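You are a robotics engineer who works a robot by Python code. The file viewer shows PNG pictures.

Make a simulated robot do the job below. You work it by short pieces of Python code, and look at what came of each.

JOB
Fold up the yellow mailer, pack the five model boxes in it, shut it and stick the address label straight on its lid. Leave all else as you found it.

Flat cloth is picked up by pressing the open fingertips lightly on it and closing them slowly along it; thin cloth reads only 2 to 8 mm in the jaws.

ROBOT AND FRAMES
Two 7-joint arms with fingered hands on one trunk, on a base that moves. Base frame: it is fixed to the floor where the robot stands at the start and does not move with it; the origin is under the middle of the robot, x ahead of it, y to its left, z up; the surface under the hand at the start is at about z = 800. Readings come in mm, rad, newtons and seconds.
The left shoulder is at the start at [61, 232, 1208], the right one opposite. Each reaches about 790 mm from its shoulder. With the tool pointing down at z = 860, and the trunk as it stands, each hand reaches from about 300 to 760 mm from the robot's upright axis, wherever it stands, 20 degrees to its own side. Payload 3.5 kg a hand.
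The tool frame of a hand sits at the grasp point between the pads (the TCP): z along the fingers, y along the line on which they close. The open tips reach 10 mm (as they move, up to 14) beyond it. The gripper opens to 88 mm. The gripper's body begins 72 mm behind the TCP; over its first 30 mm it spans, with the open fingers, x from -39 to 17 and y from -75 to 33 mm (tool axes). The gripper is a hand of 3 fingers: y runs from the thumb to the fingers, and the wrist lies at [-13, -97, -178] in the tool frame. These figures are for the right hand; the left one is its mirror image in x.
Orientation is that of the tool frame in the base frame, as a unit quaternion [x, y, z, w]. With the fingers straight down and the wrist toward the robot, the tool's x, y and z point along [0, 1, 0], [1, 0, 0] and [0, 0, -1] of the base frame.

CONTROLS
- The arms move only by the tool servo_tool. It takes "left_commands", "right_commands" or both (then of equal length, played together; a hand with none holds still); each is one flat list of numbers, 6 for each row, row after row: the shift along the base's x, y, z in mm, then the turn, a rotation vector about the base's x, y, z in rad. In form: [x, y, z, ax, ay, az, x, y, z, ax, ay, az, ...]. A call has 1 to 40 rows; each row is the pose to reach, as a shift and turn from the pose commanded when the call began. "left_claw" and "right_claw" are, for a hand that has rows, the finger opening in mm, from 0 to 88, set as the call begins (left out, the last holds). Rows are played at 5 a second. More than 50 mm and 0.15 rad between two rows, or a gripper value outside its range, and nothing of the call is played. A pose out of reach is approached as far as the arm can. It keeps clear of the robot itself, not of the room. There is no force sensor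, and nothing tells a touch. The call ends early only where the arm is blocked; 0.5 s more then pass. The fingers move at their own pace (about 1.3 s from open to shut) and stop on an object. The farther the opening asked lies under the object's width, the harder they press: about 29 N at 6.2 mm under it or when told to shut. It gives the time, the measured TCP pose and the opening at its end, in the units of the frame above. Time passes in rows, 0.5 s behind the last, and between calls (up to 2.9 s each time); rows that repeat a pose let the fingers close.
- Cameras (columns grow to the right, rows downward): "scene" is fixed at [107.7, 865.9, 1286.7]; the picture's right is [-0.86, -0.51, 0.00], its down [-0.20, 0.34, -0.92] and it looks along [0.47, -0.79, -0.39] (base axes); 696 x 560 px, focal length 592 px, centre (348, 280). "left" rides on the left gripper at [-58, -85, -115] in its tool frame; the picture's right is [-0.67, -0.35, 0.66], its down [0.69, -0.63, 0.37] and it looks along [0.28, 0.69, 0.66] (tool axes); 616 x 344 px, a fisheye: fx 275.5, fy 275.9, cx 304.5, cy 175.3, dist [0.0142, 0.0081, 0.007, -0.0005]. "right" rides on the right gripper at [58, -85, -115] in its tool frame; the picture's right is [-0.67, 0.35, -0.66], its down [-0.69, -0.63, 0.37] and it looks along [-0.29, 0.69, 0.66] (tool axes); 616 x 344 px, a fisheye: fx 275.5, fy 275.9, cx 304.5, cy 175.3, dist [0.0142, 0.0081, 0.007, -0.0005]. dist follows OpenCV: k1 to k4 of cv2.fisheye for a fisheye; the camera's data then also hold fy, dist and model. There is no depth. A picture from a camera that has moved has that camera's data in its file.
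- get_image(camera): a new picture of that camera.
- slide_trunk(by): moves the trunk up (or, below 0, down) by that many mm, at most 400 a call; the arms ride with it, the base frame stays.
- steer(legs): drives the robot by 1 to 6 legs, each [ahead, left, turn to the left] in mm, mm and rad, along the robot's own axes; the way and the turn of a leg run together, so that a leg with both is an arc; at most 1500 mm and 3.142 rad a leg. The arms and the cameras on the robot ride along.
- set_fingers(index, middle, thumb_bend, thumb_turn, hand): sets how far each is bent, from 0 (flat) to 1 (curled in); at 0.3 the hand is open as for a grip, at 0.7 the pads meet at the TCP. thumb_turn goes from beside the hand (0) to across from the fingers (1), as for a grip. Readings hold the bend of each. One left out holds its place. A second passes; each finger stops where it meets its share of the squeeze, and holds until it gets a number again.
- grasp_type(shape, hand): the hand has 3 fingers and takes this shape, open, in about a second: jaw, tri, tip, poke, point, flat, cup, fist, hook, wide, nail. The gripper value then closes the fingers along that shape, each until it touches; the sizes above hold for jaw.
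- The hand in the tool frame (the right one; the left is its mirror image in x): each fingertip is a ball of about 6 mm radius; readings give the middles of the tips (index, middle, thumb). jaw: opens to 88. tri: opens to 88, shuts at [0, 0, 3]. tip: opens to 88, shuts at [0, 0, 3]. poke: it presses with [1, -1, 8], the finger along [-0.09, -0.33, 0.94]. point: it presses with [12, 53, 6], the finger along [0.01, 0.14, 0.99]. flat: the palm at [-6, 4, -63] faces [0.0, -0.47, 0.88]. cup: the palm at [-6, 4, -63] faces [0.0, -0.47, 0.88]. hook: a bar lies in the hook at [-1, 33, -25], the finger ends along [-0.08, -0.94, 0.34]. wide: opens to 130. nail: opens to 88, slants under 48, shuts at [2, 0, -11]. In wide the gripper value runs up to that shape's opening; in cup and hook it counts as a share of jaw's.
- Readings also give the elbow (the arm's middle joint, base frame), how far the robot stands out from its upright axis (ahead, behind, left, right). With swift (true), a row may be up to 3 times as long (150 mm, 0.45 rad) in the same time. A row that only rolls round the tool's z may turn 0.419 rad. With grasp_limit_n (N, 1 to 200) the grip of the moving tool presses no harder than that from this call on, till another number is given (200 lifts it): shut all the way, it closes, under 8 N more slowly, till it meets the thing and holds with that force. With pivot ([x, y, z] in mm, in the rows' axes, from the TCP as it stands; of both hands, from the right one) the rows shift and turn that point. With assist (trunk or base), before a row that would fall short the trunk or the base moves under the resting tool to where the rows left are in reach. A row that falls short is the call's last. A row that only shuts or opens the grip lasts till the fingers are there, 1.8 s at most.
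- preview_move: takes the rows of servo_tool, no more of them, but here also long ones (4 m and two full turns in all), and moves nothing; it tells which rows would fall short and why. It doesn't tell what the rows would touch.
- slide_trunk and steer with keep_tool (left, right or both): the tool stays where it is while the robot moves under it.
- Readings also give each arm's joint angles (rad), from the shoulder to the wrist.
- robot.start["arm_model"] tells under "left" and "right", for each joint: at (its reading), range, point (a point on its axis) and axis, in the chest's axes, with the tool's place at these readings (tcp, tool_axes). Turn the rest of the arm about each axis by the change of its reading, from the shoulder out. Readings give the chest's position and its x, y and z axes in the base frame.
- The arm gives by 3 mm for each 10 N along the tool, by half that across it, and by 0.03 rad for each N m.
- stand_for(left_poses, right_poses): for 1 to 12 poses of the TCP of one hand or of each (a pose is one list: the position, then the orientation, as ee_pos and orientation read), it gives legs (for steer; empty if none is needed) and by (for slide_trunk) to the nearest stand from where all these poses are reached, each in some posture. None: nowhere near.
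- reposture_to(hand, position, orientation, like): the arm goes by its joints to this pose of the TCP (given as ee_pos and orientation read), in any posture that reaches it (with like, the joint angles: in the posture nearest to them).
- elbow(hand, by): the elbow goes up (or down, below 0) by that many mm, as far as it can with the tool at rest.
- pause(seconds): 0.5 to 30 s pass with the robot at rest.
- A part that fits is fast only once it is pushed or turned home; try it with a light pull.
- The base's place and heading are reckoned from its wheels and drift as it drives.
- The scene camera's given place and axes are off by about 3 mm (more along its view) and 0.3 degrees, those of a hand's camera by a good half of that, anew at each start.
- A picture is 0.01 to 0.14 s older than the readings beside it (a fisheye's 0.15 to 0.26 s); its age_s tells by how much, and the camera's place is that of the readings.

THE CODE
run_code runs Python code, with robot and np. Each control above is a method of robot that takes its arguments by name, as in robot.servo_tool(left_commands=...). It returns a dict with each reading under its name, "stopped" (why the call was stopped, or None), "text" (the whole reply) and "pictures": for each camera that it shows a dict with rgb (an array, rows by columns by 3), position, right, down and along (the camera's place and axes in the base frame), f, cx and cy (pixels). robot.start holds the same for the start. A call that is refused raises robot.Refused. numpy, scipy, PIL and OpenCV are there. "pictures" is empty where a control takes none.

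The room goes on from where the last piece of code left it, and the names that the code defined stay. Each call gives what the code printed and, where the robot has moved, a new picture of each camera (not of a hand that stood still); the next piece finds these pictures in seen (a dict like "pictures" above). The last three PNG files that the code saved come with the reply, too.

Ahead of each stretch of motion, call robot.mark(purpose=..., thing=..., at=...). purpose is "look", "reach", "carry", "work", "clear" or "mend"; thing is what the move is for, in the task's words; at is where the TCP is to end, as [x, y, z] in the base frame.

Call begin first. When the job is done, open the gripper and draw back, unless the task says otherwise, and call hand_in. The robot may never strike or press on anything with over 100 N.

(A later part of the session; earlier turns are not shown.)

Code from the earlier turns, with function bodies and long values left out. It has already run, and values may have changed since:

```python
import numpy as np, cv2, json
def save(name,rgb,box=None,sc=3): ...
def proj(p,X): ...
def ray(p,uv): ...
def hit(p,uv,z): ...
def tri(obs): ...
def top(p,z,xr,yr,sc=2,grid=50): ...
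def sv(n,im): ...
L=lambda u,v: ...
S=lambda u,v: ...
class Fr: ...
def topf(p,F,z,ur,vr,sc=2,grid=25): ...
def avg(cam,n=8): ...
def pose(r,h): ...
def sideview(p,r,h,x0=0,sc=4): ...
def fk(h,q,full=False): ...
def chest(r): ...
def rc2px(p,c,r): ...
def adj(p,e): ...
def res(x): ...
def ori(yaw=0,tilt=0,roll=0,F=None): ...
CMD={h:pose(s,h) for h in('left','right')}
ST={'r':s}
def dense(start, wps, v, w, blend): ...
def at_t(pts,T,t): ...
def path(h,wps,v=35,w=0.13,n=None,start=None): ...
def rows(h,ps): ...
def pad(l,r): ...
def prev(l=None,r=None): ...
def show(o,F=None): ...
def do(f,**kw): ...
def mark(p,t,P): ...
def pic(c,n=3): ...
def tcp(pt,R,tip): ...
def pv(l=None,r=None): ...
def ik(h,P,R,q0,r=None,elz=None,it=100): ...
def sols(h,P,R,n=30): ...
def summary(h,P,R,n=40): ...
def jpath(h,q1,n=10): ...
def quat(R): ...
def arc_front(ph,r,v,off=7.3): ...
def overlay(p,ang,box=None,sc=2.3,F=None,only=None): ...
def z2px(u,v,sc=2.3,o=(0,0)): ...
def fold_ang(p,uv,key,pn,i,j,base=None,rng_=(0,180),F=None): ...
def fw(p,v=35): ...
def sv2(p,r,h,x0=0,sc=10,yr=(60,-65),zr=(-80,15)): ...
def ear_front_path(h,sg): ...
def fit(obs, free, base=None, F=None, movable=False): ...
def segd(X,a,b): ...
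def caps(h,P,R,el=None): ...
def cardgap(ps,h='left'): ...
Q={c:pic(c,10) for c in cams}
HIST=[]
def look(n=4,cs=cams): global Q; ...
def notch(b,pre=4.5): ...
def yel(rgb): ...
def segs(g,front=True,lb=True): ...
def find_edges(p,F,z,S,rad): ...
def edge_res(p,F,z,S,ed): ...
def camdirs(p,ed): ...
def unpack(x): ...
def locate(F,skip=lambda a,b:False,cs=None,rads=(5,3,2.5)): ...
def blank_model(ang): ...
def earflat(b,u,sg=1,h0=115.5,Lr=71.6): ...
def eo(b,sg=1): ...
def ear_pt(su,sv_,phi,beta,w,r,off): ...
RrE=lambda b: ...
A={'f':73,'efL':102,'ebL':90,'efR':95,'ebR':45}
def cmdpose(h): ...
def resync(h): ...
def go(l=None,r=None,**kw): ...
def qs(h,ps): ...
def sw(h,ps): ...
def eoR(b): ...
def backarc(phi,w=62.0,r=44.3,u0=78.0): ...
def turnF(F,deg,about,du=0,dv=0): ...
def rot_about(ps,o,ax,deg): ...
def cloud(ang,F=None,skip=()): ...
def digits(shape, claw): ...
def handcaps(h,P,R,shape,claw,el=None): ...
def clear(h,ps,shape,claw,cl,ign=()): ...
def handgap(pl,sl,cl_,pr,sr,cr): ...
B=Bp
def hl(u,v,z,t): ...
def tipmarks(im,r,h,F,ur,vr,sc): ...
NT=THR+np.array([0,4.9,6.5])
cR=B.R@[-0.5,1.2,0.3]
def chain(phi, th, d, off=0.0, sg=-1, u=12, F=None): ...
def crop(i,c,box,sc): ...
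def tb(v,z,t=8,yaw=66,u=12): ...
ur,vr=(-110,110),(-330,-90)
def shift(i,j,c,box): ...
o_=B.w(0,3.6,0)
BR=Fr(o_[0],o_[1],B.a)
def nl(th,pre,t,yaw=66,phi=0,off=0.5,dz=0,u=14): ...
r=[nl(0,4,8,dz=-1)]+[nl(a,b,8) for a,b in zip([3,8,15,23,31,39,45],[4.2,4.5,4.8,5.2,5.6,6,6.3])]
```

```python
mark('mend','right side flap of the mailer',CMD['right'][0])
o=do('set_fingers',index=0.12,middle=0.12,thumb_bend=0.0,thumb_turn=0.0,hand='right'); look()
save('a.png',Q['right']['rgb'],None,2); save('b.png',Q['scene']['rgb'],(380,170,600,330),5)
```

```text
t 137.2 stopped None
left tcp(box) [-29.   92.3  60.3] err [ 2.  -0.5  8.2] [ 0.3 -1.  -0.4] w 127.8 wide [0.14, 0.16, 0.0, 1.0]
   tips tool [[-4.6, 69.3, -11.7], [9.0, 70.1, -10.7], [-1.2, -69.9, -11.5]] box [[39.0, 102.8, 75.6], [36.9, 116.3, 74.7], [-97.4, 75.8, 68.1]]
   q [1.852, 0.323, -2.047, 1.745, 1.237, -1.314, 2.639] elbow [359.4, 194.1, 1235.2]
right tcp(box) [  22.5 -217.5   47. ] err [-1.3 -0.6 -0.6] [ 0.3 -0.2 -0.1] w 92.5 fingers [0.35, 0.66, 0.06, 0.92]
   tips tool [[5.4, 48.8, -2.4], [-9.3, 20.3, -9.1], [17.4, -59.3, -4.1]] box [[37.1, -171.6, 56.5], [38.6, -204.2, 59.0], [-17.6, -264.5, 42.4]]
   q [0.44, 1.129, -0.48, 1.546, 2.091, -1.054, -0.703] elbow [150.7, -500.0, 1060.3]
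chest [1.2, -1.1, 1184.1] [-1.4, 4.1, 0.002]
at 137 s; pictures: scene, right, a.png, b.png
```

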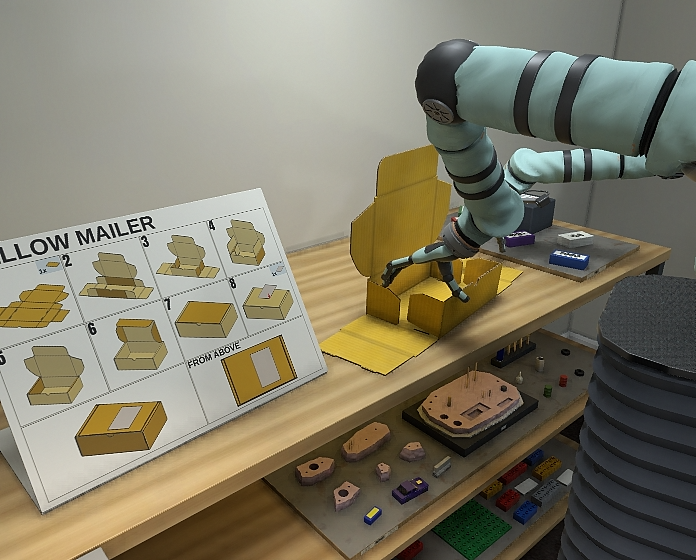

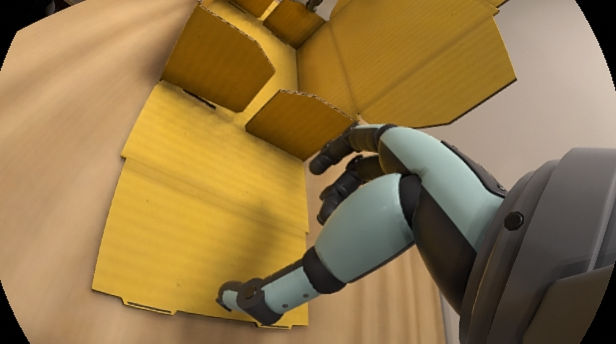

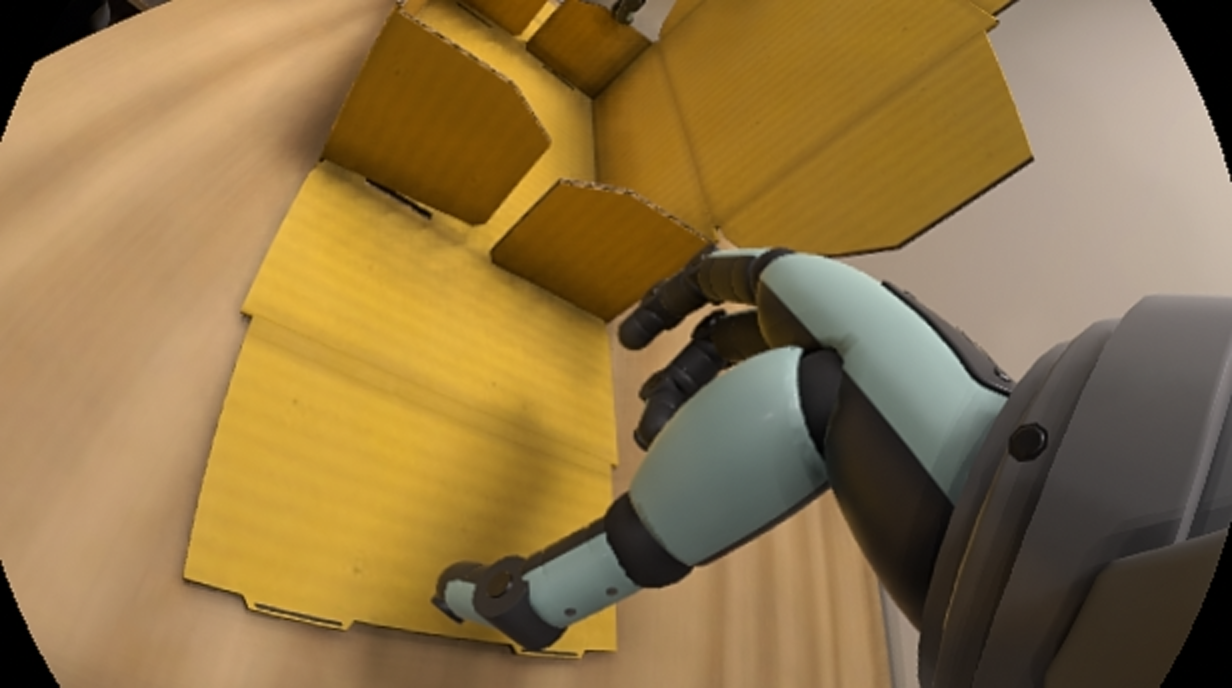

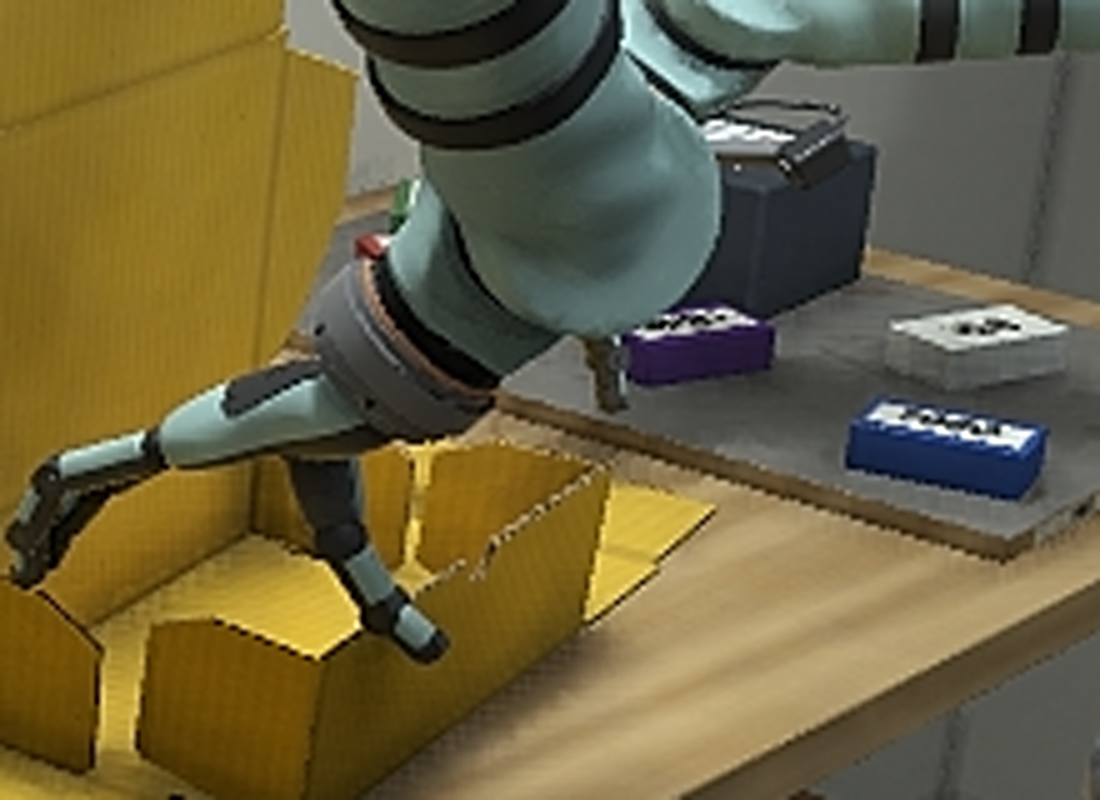

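```python
Lhold=CMD['left']; piv=B.w(0,119,0); uax=B.R[:,0]
def ltip(a):
    # right side up by a degrees; the thumb eases a little
    P,R=rot_about(Lhold,piv,-uax,a); return (P,R)
print(np.round(B.l(ltip(5)[0]),1),np.round(B.l(Lhold[0]),1))
FT=np.array([-1.5,72,-12.])
pre=tcp(B.w(10,-285,62),ori(85,0,0),FT)
r=path('right',[(B.w(15,-265,60),ori(72,5,0)),pre],v=20,w=0.1)
n=len(r); l=[Lhold]*(n-4)+[ltip(a) for a in (0.5,1.3,2.2,3.1,4,4.6,5)]
print(n,pv(l,r),sw('right',r))
mark('work','mailer, tipped to lift the right side flap',l[-1][0])
o=go(l,r); look()
save('a.png',Q['right']['rgb'],None,2); sv('b.png',overlay(Q['scene'],A,(300,130,560,390),4.5)); sv('c.png',np.hstack([crop(i,'left',(220,110,350,230),5) for i in (-2,-1)]))
```

```text
[-30.9  97.5  54.2] [-30.9  92.8  52.1]
8 every row is in reach [471. 476. 482. 491. 500. 510. 519. 529.]
t 139.9 stopped None
left tcp(box) [-28.9  95.7  60.1] err [ 2.  -1.8  5.9] [ 0.5 -1.9 -0.4] w 127.6 wide [0.14, 0.16, 0.0, 1.0]
   tips tool [[-4.6, 69.3, -11.7], [8.1, 70.1, -11.3], [-3.1, -70.2, -11.6]] box [[38.8, 107.3, 75.6], [36.9, 119.8, 74.2], [-97.4, 78.0, 68.4]]
   q [1.822, 0.389, -2.037, 1.799, 1.126, -1.274, 2.691] elbow [363.6, 214.0, 1231.4]
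right tcp(box) [   2.4 -357.5   50.5] err [ 0.2 -0.9  0.5] [ 0.  -0.   0.2] w 136.3 fingers [0.12, 0.12, 0.0, 0.05]
   tips tool [[8.6, 69.9, -9.8], [-9.8, 74.5, -3.6], [88.7, -39.8, -75.3]] box [[-0.3, -287.2, 60.3], [18.4, -284.1, 54.1], [-89.3, -389.7, 125.8]]
   q [0.497, 1.206, -0.44, 1.164, 2.436, -1.634, -1.087] elbow [159.0, -503.4, 1087.6]
chest [1.9, -3.2, 1183.3] [-1.4, 4.1, 0.002]
at 140 s; pictures: scene, right, left, a.png, b.png, c.png
```

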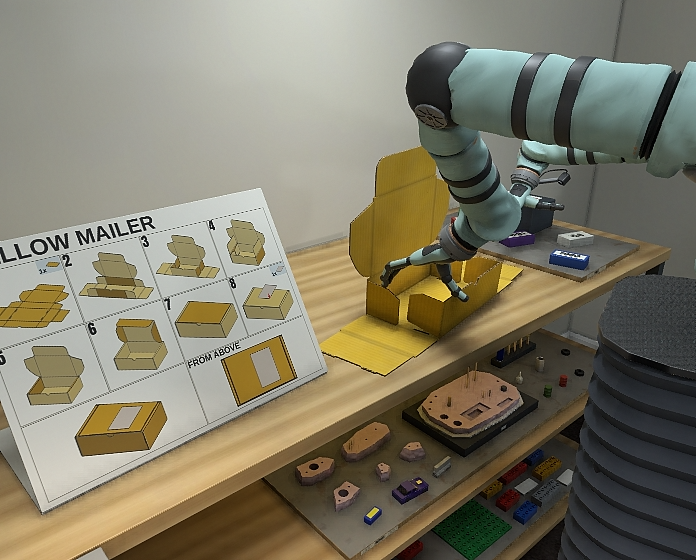

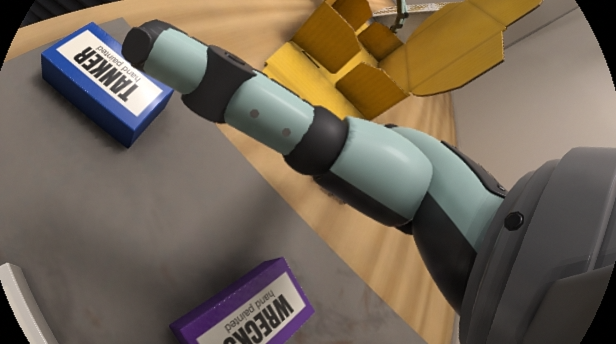

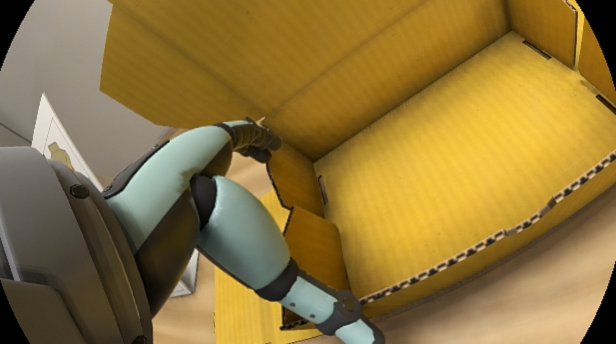

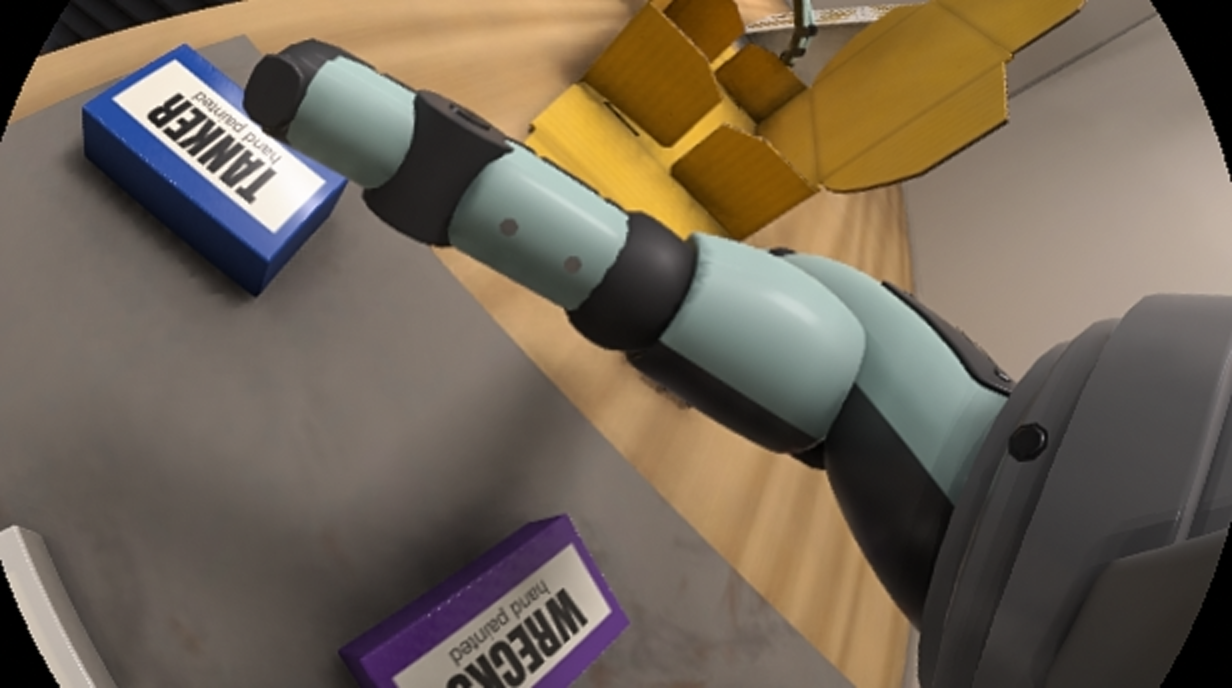

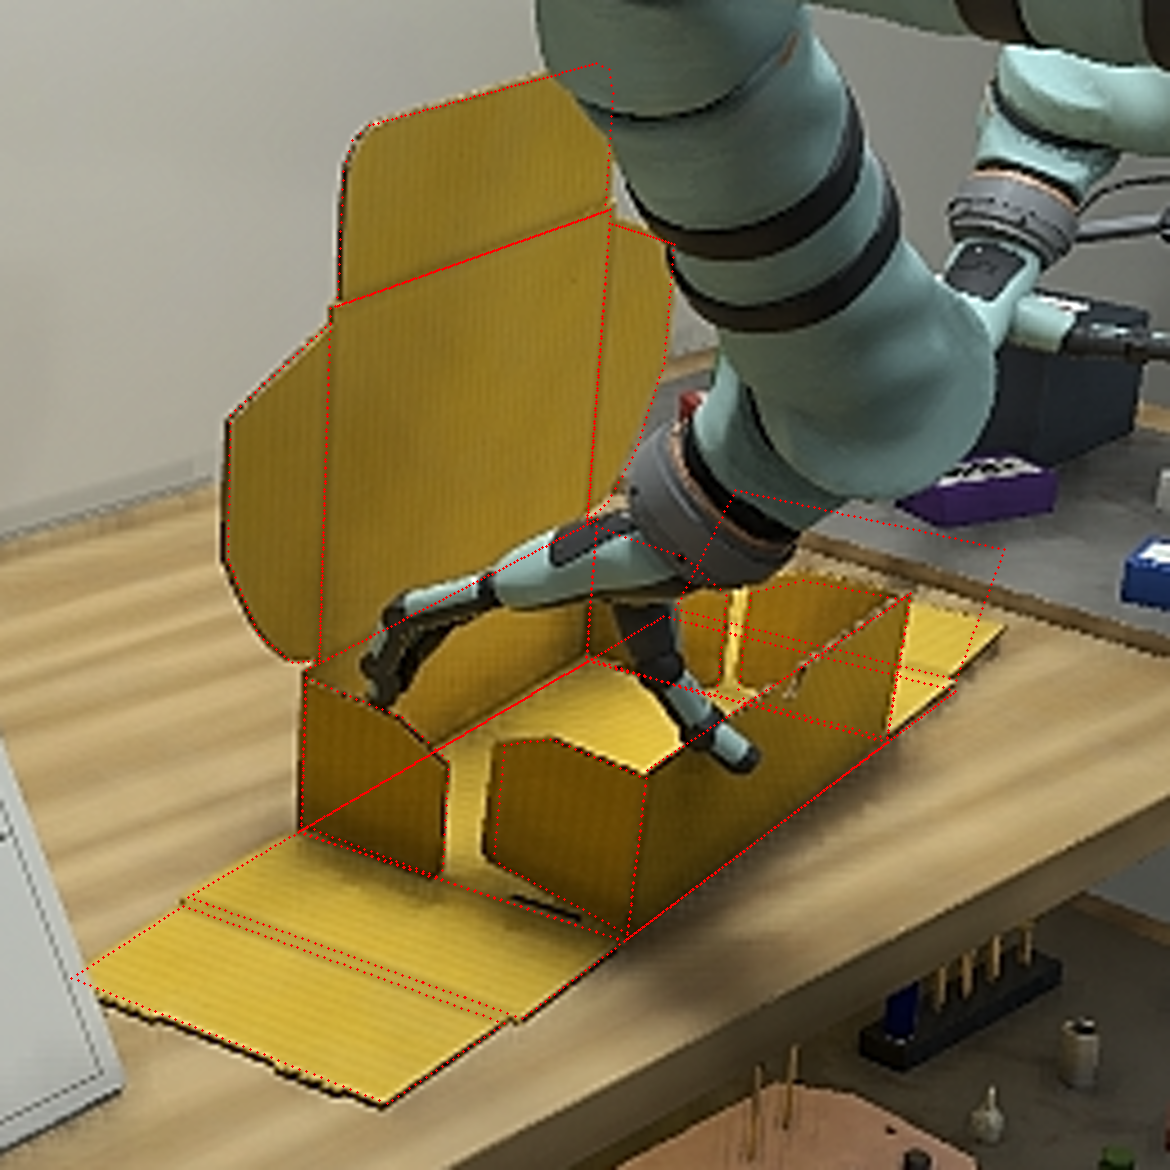

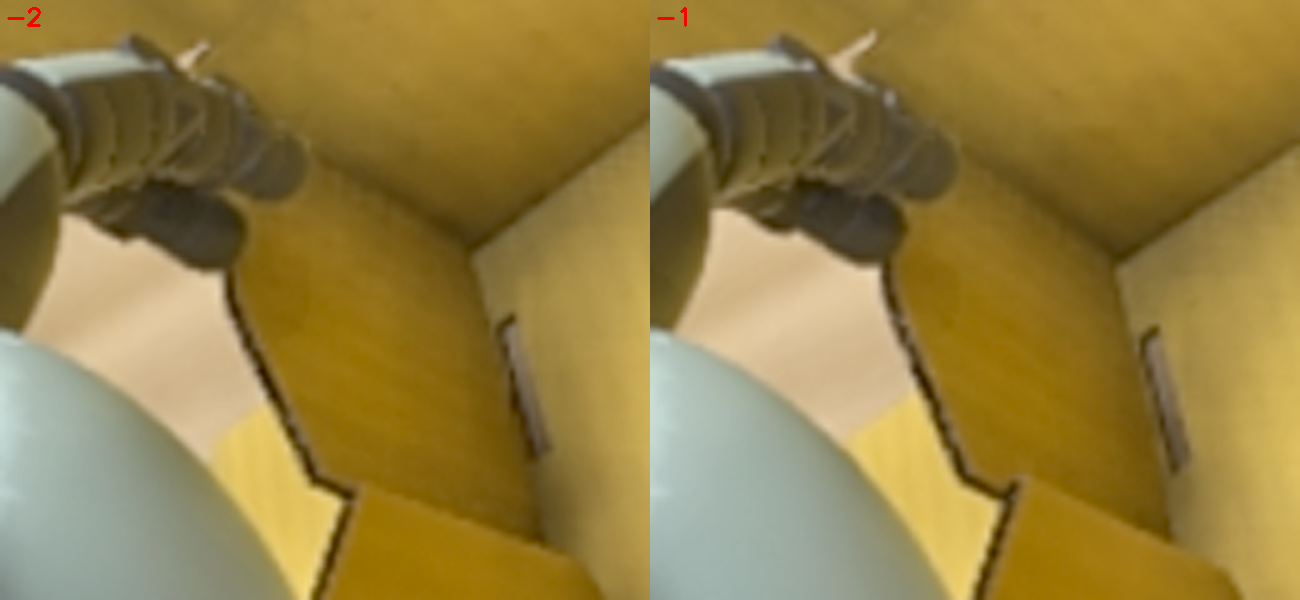

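```python
sv('a.png',np.hstack([crop(i,'scene',(470,245,540,310),10) for i in (-2,-1)]))
sv('b.png',np.hstack([crop(i,'scene',(340,135,450,280),6) for i in (-2,-1)]))
print('left flap',shift(-2,-1,'scene',(345,350,420,382)),'wing',shift(-2,-1,'scene',(345,195,385,280)),'tuck',shift(-2,-1,'scene',(370,148,400,185)))
p=Q['scene']
for nm,X in (('flap',(0,268,2)),('wing',(77,169,170)),('tuck',(77,95,280)),('Rcorner',(-68,-268,2))):
    X=np.array(X,float); print(nm,'per v',np.round(proj(p,B.w(X+[0,1,0]))-proj(p,B.w(X)),2),'per z',np.round(proj(p,B.w(X+[0,0,1]))-proj(p,B.w(X)),2),'per u',np.round(proj(p,B.w(X+[1,0,0]))-proj(p,B.w(X)),2))
save('c.png',Q['right']['rgb'],(240,0,440,130),6)
```

```text
left flap [-0.25  0.05] wing [-0.91  0.3 ] tuck [-1.52 -0.23]
flap per v [-0.38  0.25] per z [ 0.   -0.54] per u [-0.49 -0.2 ]
wing per v [-0.36  0.15] per z [ 0.   -0.56] per u [-0.47 -0.12]
tuck per v [-0.34  0.1 ] per z [ 0.01 -0.58] per u [-0.48 -0.07]
Rcorner per v [-0.18  0.13] per z [ 0.05 -0.42] per u [-0.43 -0.1 ]
at 140 s; pictures: a.png, b.png, c.png
```

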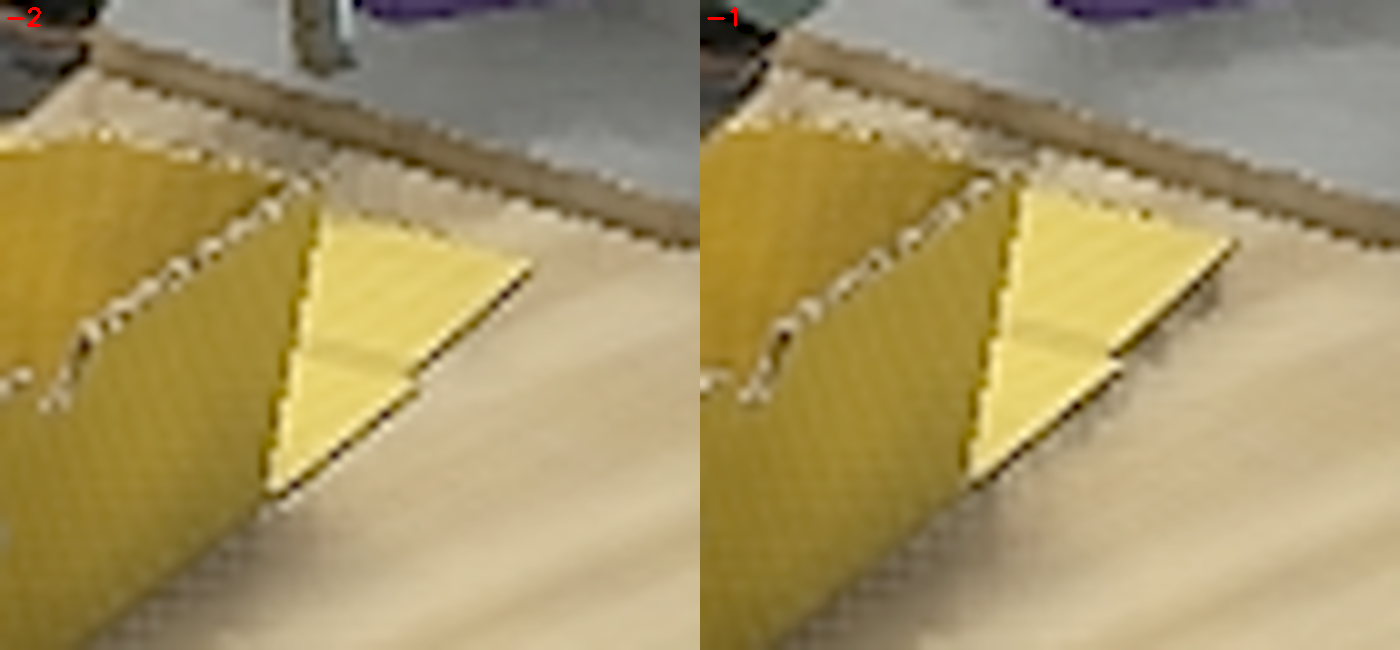

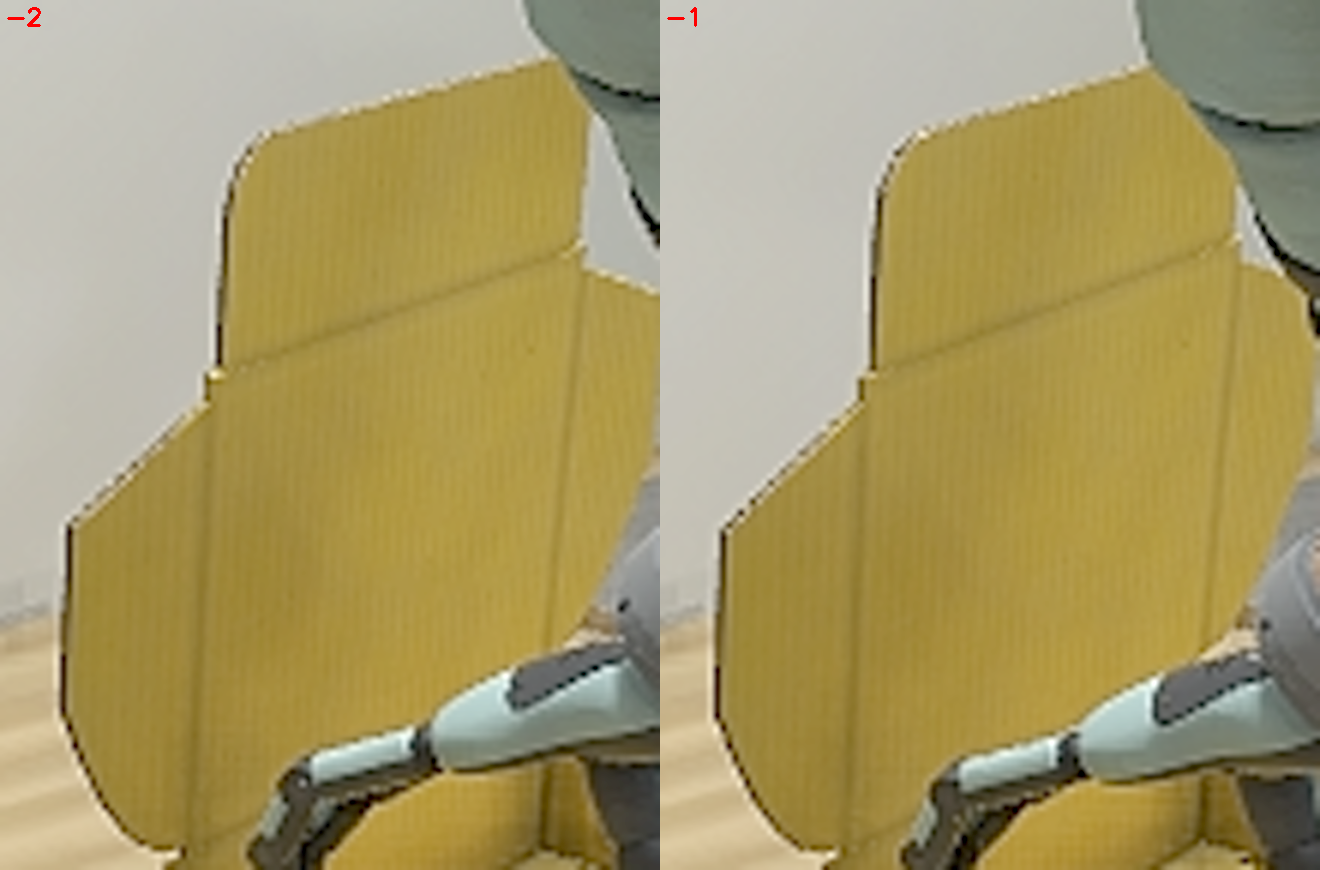

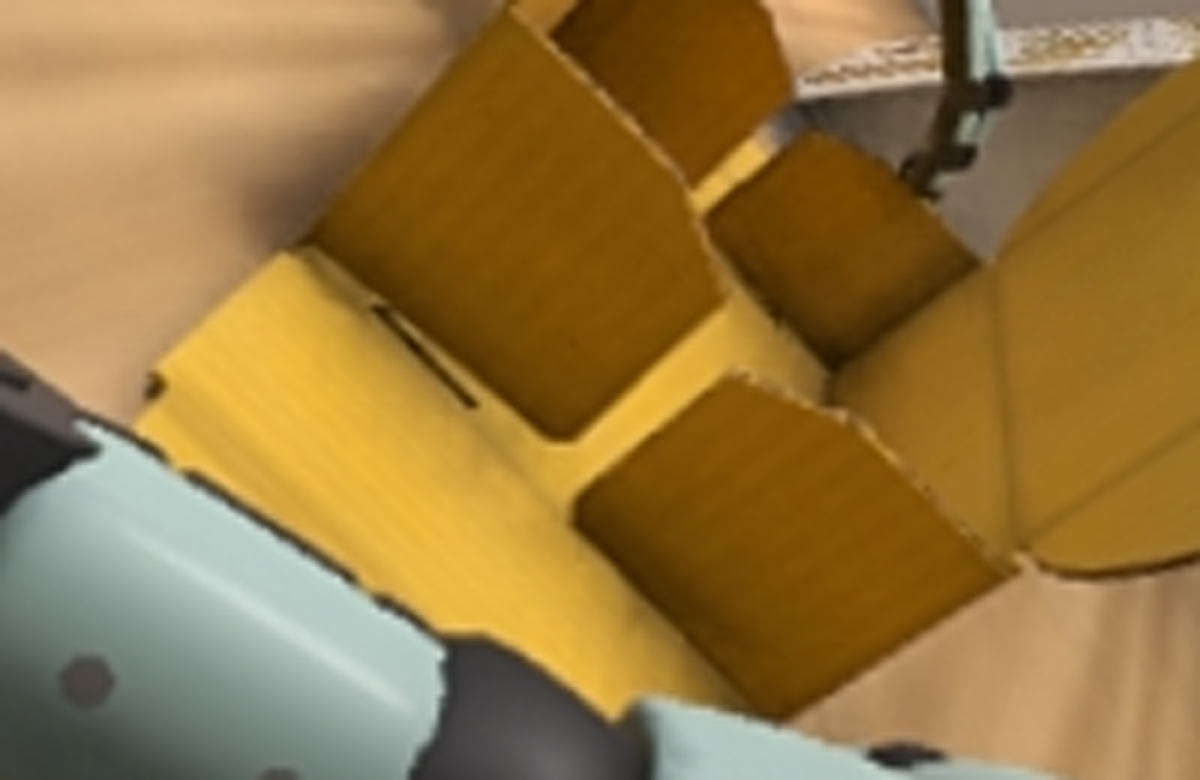

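```python
FT=np.array([-0.6,72.2,-6.7])
l=[ltip(a) for a in (5.6,6.6,7.7,8.8,9.7,10.3,10.5)]
pre=tcp(B.w(10,-284,34),ori(85,3,0),FT)
r=path('right',[pre],n=7)
print(pv(l,r))
mark('work','mailer, tipped to lift the right side flap',l[-1][0])
o=go(l,r); look()
sv('a.png',np.hstack([crop(i,'scene',(470,225,550,310),8) for i in (-3,-1)]))
sv('b.png',overlay(Q['scene'],A,(300,130,560,390),4.5)); sv('c.png',np.hstack([crop(i,'left',(220,110,350,230),5) for i in (-2,-1)]))
print('left flap',shift(-3,-1,'scene',(345,350,420,382)))
```

```text
every row is in reach
t 141.7 stopped None
left tcp(box) [-29.5 101.2  63.2] err [ 1.4 -1.6  7.2] [ 0.8 -2.  -0.2] w 127.1 wide [0.14, 0.15, 0.0, 1.0]
   tips tool [[-4.6, 69.3, -11.7], [8.7, 71.6, -10.0], [-0.8, -69.7, -12.0]] box [[38.2, 114.1, 77.6], [37.7, 127.2, 73.7], [-98.0, 86.7, 73.1]]
   q [1.785, 0.468, -2.018, 1.845, 1.021, -1.216, 2.717] elbow [365.9, 243.0, 1228.0]
right tcp(box) [   2.8 -356.4   23.8] err [-0.4 -1.   0.3] [ 0.2 -0.   0.2] w 136.3 fingers [0.12, 0.12, 0.0, 0.05]
   tips tool [[8.6, 69.9, -9.8], [-9.8, 74.5, -3.6], [90.3, -39.1, -76.1]] box [[0.0, -286.7, 37.5], [18.8, -283.3, 31.6], [-90.9, -391.9, 97.6]]
   q [0.496, 1.131, -0.429, 1.051, 2.454, -1.653, -1.178] elbow [163.7, -495.4, 1066.5]
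chest [1.6, -3.0, 1183.3] [-1.4, 4.1, 0.002]
left flap [-0.4   0.02]
at 142 s; pictures: scene, right, left, a.png, b.png, c.png
```

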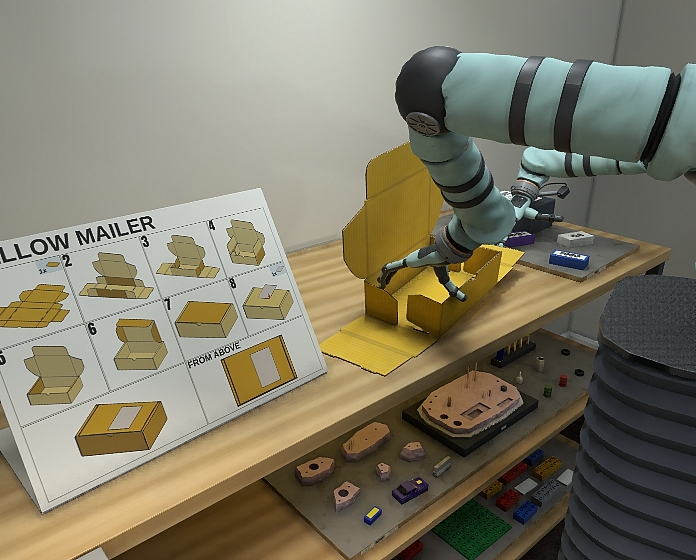

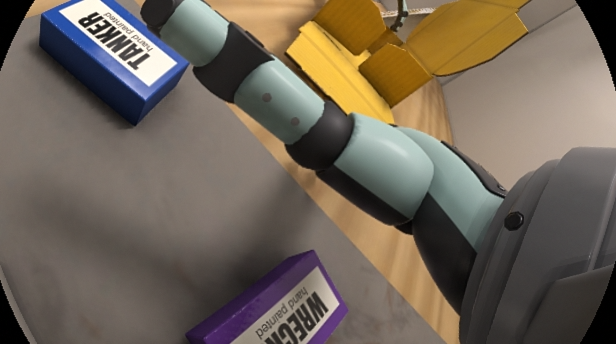

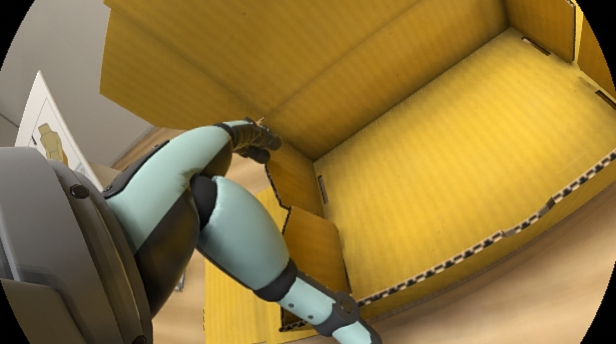

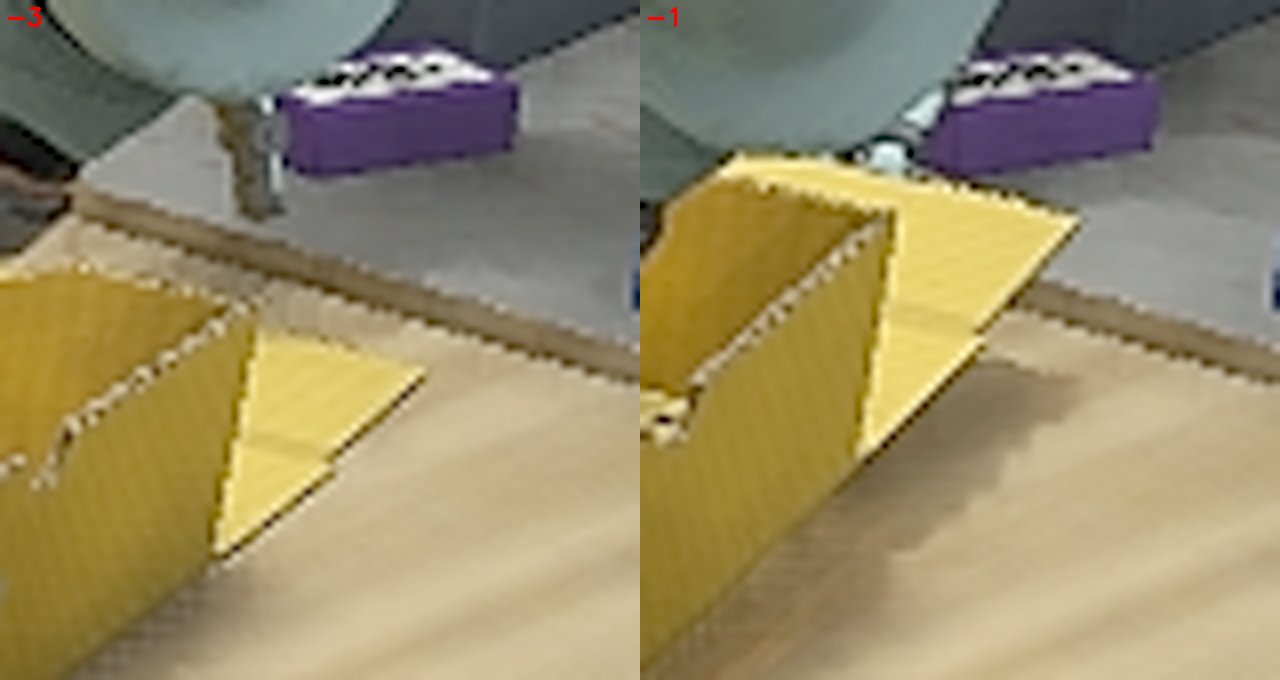

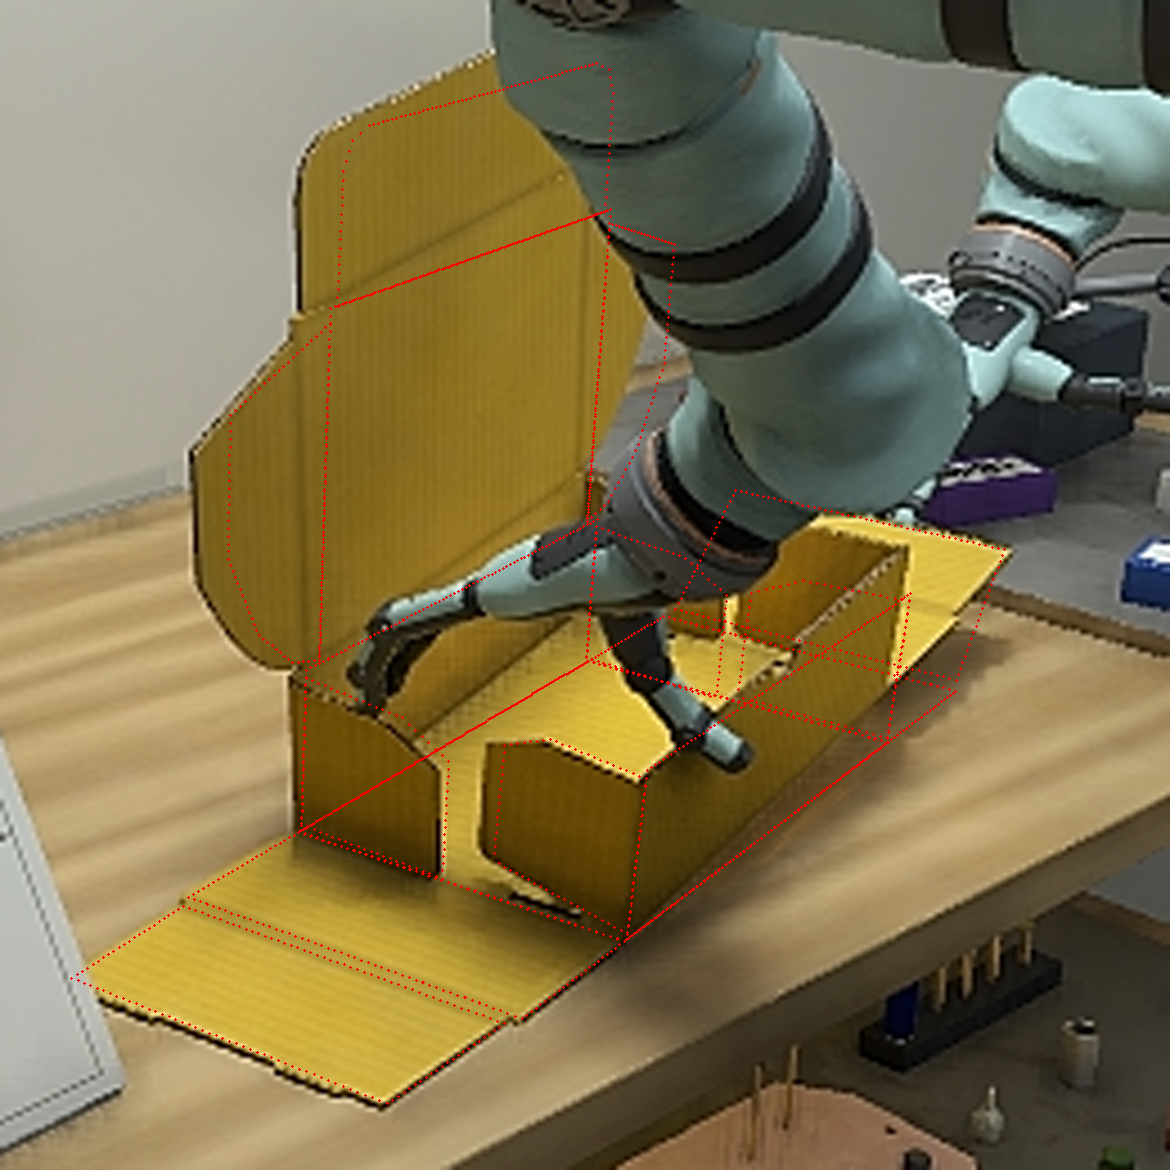

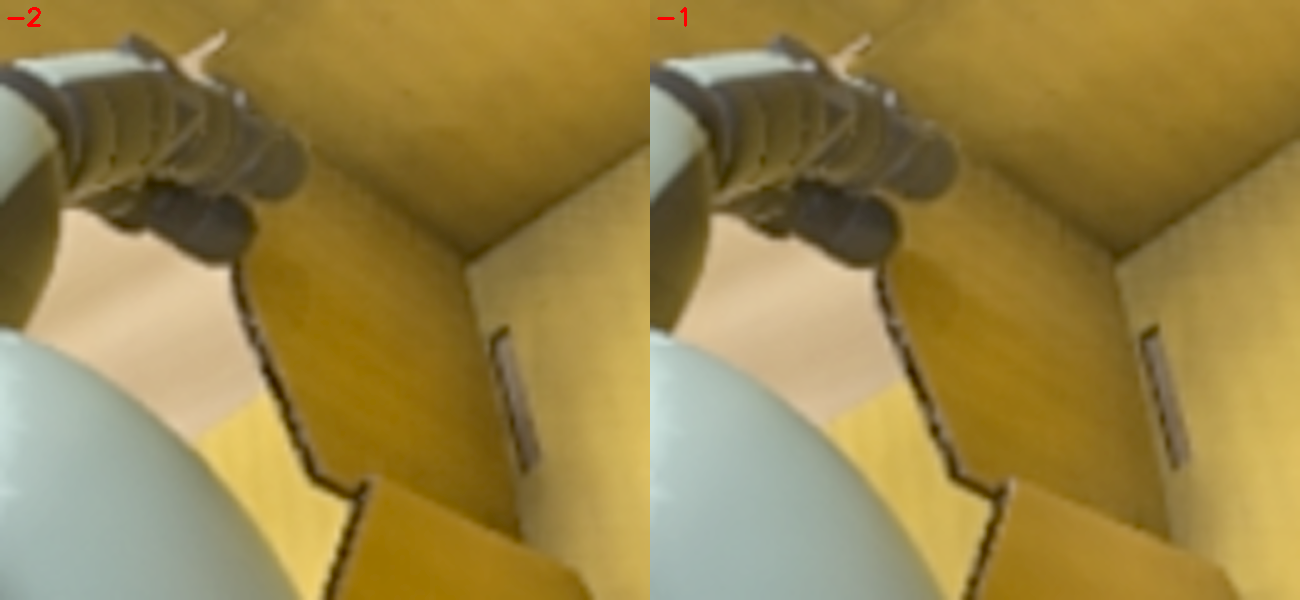

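```python
o_=B.w(1,2.5,0); BR=Fr(o_[0],o_[1],B.a)
MT=np.array([-9.8,74.5,-3.6])
def eqphi(th,d): return th/2*(1+(7*np.cos(np.radians(th/2))+73.5*np.cos(np.radians(th)))/d)
def fp(v,z,t): return tcp(BR.w(17,v,z),ori(86,t,0),MT)
def fc(phi,th,d,t,off=7.8,tip=None,u=17,yaw=86): return tcp(chain(phi,th,d,off,u=u,F=BR),ori(yaw,t,0),MT if tip is None else tip)
r=[fp(-278,25,3),fp(-268,20,3),fp(-258,19,3),fp(-250,22,3),fp(-245,30,3),fp(-240,41,3),fp(-234,54,3),fp(-226,68,4),fp(-217,81,4),fc(eqphi(30,50),30,50,5),fc(eqphi(37,50),37,50,7),fc(eqphi(45,50),45,50,9)]
l=[ltip(a) for a in (10.5,10.5,10.5,10.2,9.3,8,6.6,5.2,3.8,2.8,2.2,2)]
print([np.round(BR.l(P+R@MT)).tolist() for P,R in r]); print(pv(l,r))
mark('work','right side flap of the mailer',r[-1][0])
o=go(l,r); look()
A.update(sR=eqphi(45,50),pR=22.5,iR=22.5)
sv('a.png',overlay(Q['right'],A,None,2.2,BR)); sv('b.png',overlay(Q['scene'],A,(300,130,560,390),4.5,BR)); sv('c.png',np.hstack([crop(i,'left',(220,110,350,230),5) for i in (-2,-1)]))
```

```text
[[17.0, -278.0, 25.0], [17.0, -268.0, 20.0], [17.0, -258.0, 19.0], [17.0, -250.0, 22.0], [17.0, -245.0, 30.0], [17.0, -240.0, 41.0], [17.0, -234.0, 54.0], [17.0, -226.0, 68.0], [17.0, -217.0, 81.0], [17.0, -209.0, 92.0], [17.0, -192.0, 105.0], [17.0, -173.0, 113.0]]
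every row is in reach
t 144.6 stopped None
left tcp(box) [-27.6  94.1  59.8] err [ 3.3 -0.5  6.8] [ 0.4 -1.3  0. ] w 127.8 wide [0.14, 0.16, 0.0, 1.0]
   tips tool [[-4.6, 69.3, -11.7], [8.1, 70.5, -10.5], [-1.3, -70.5, -12.2]] box [[40.2, 105.5, 75.1], [38.6, 118.2, 73.6], [-96.6, 77.2, 68.4]]
   q [1.848, 0.346, -2.051, 1.77, 1.199, -1.299, 2.669] elbow [362.5, 202.9, 1234.0]
right tcp(box) [   2.6 -243.3   98.4] err [-0.5 -1.   0.4] [-0.   0.2  0.1] w 136.3 fingers [0.12, 0.1, 0.0, 0.05]
   tips tool [[8.6, 69.9, -9.8], [-10.0, 76.4, -7.7], [90.3, -39.1, -76.1]] box [[-1.3, -175.3, 119.0], [17.7, -169.9, 117.9], [-90.7, -287.5, 167.8]]
   q [0.517, 1.208, -0.445, 1.471, 2.459, -1.471, -0.899] elbow [160.8, -503.9, 1086.9]
chest [1.8, -1.9, 1183.5] [-1.4, 4.1, 0.002]
at 145 s; pictures: scene, right, left, a.png, b.png, c.png
```

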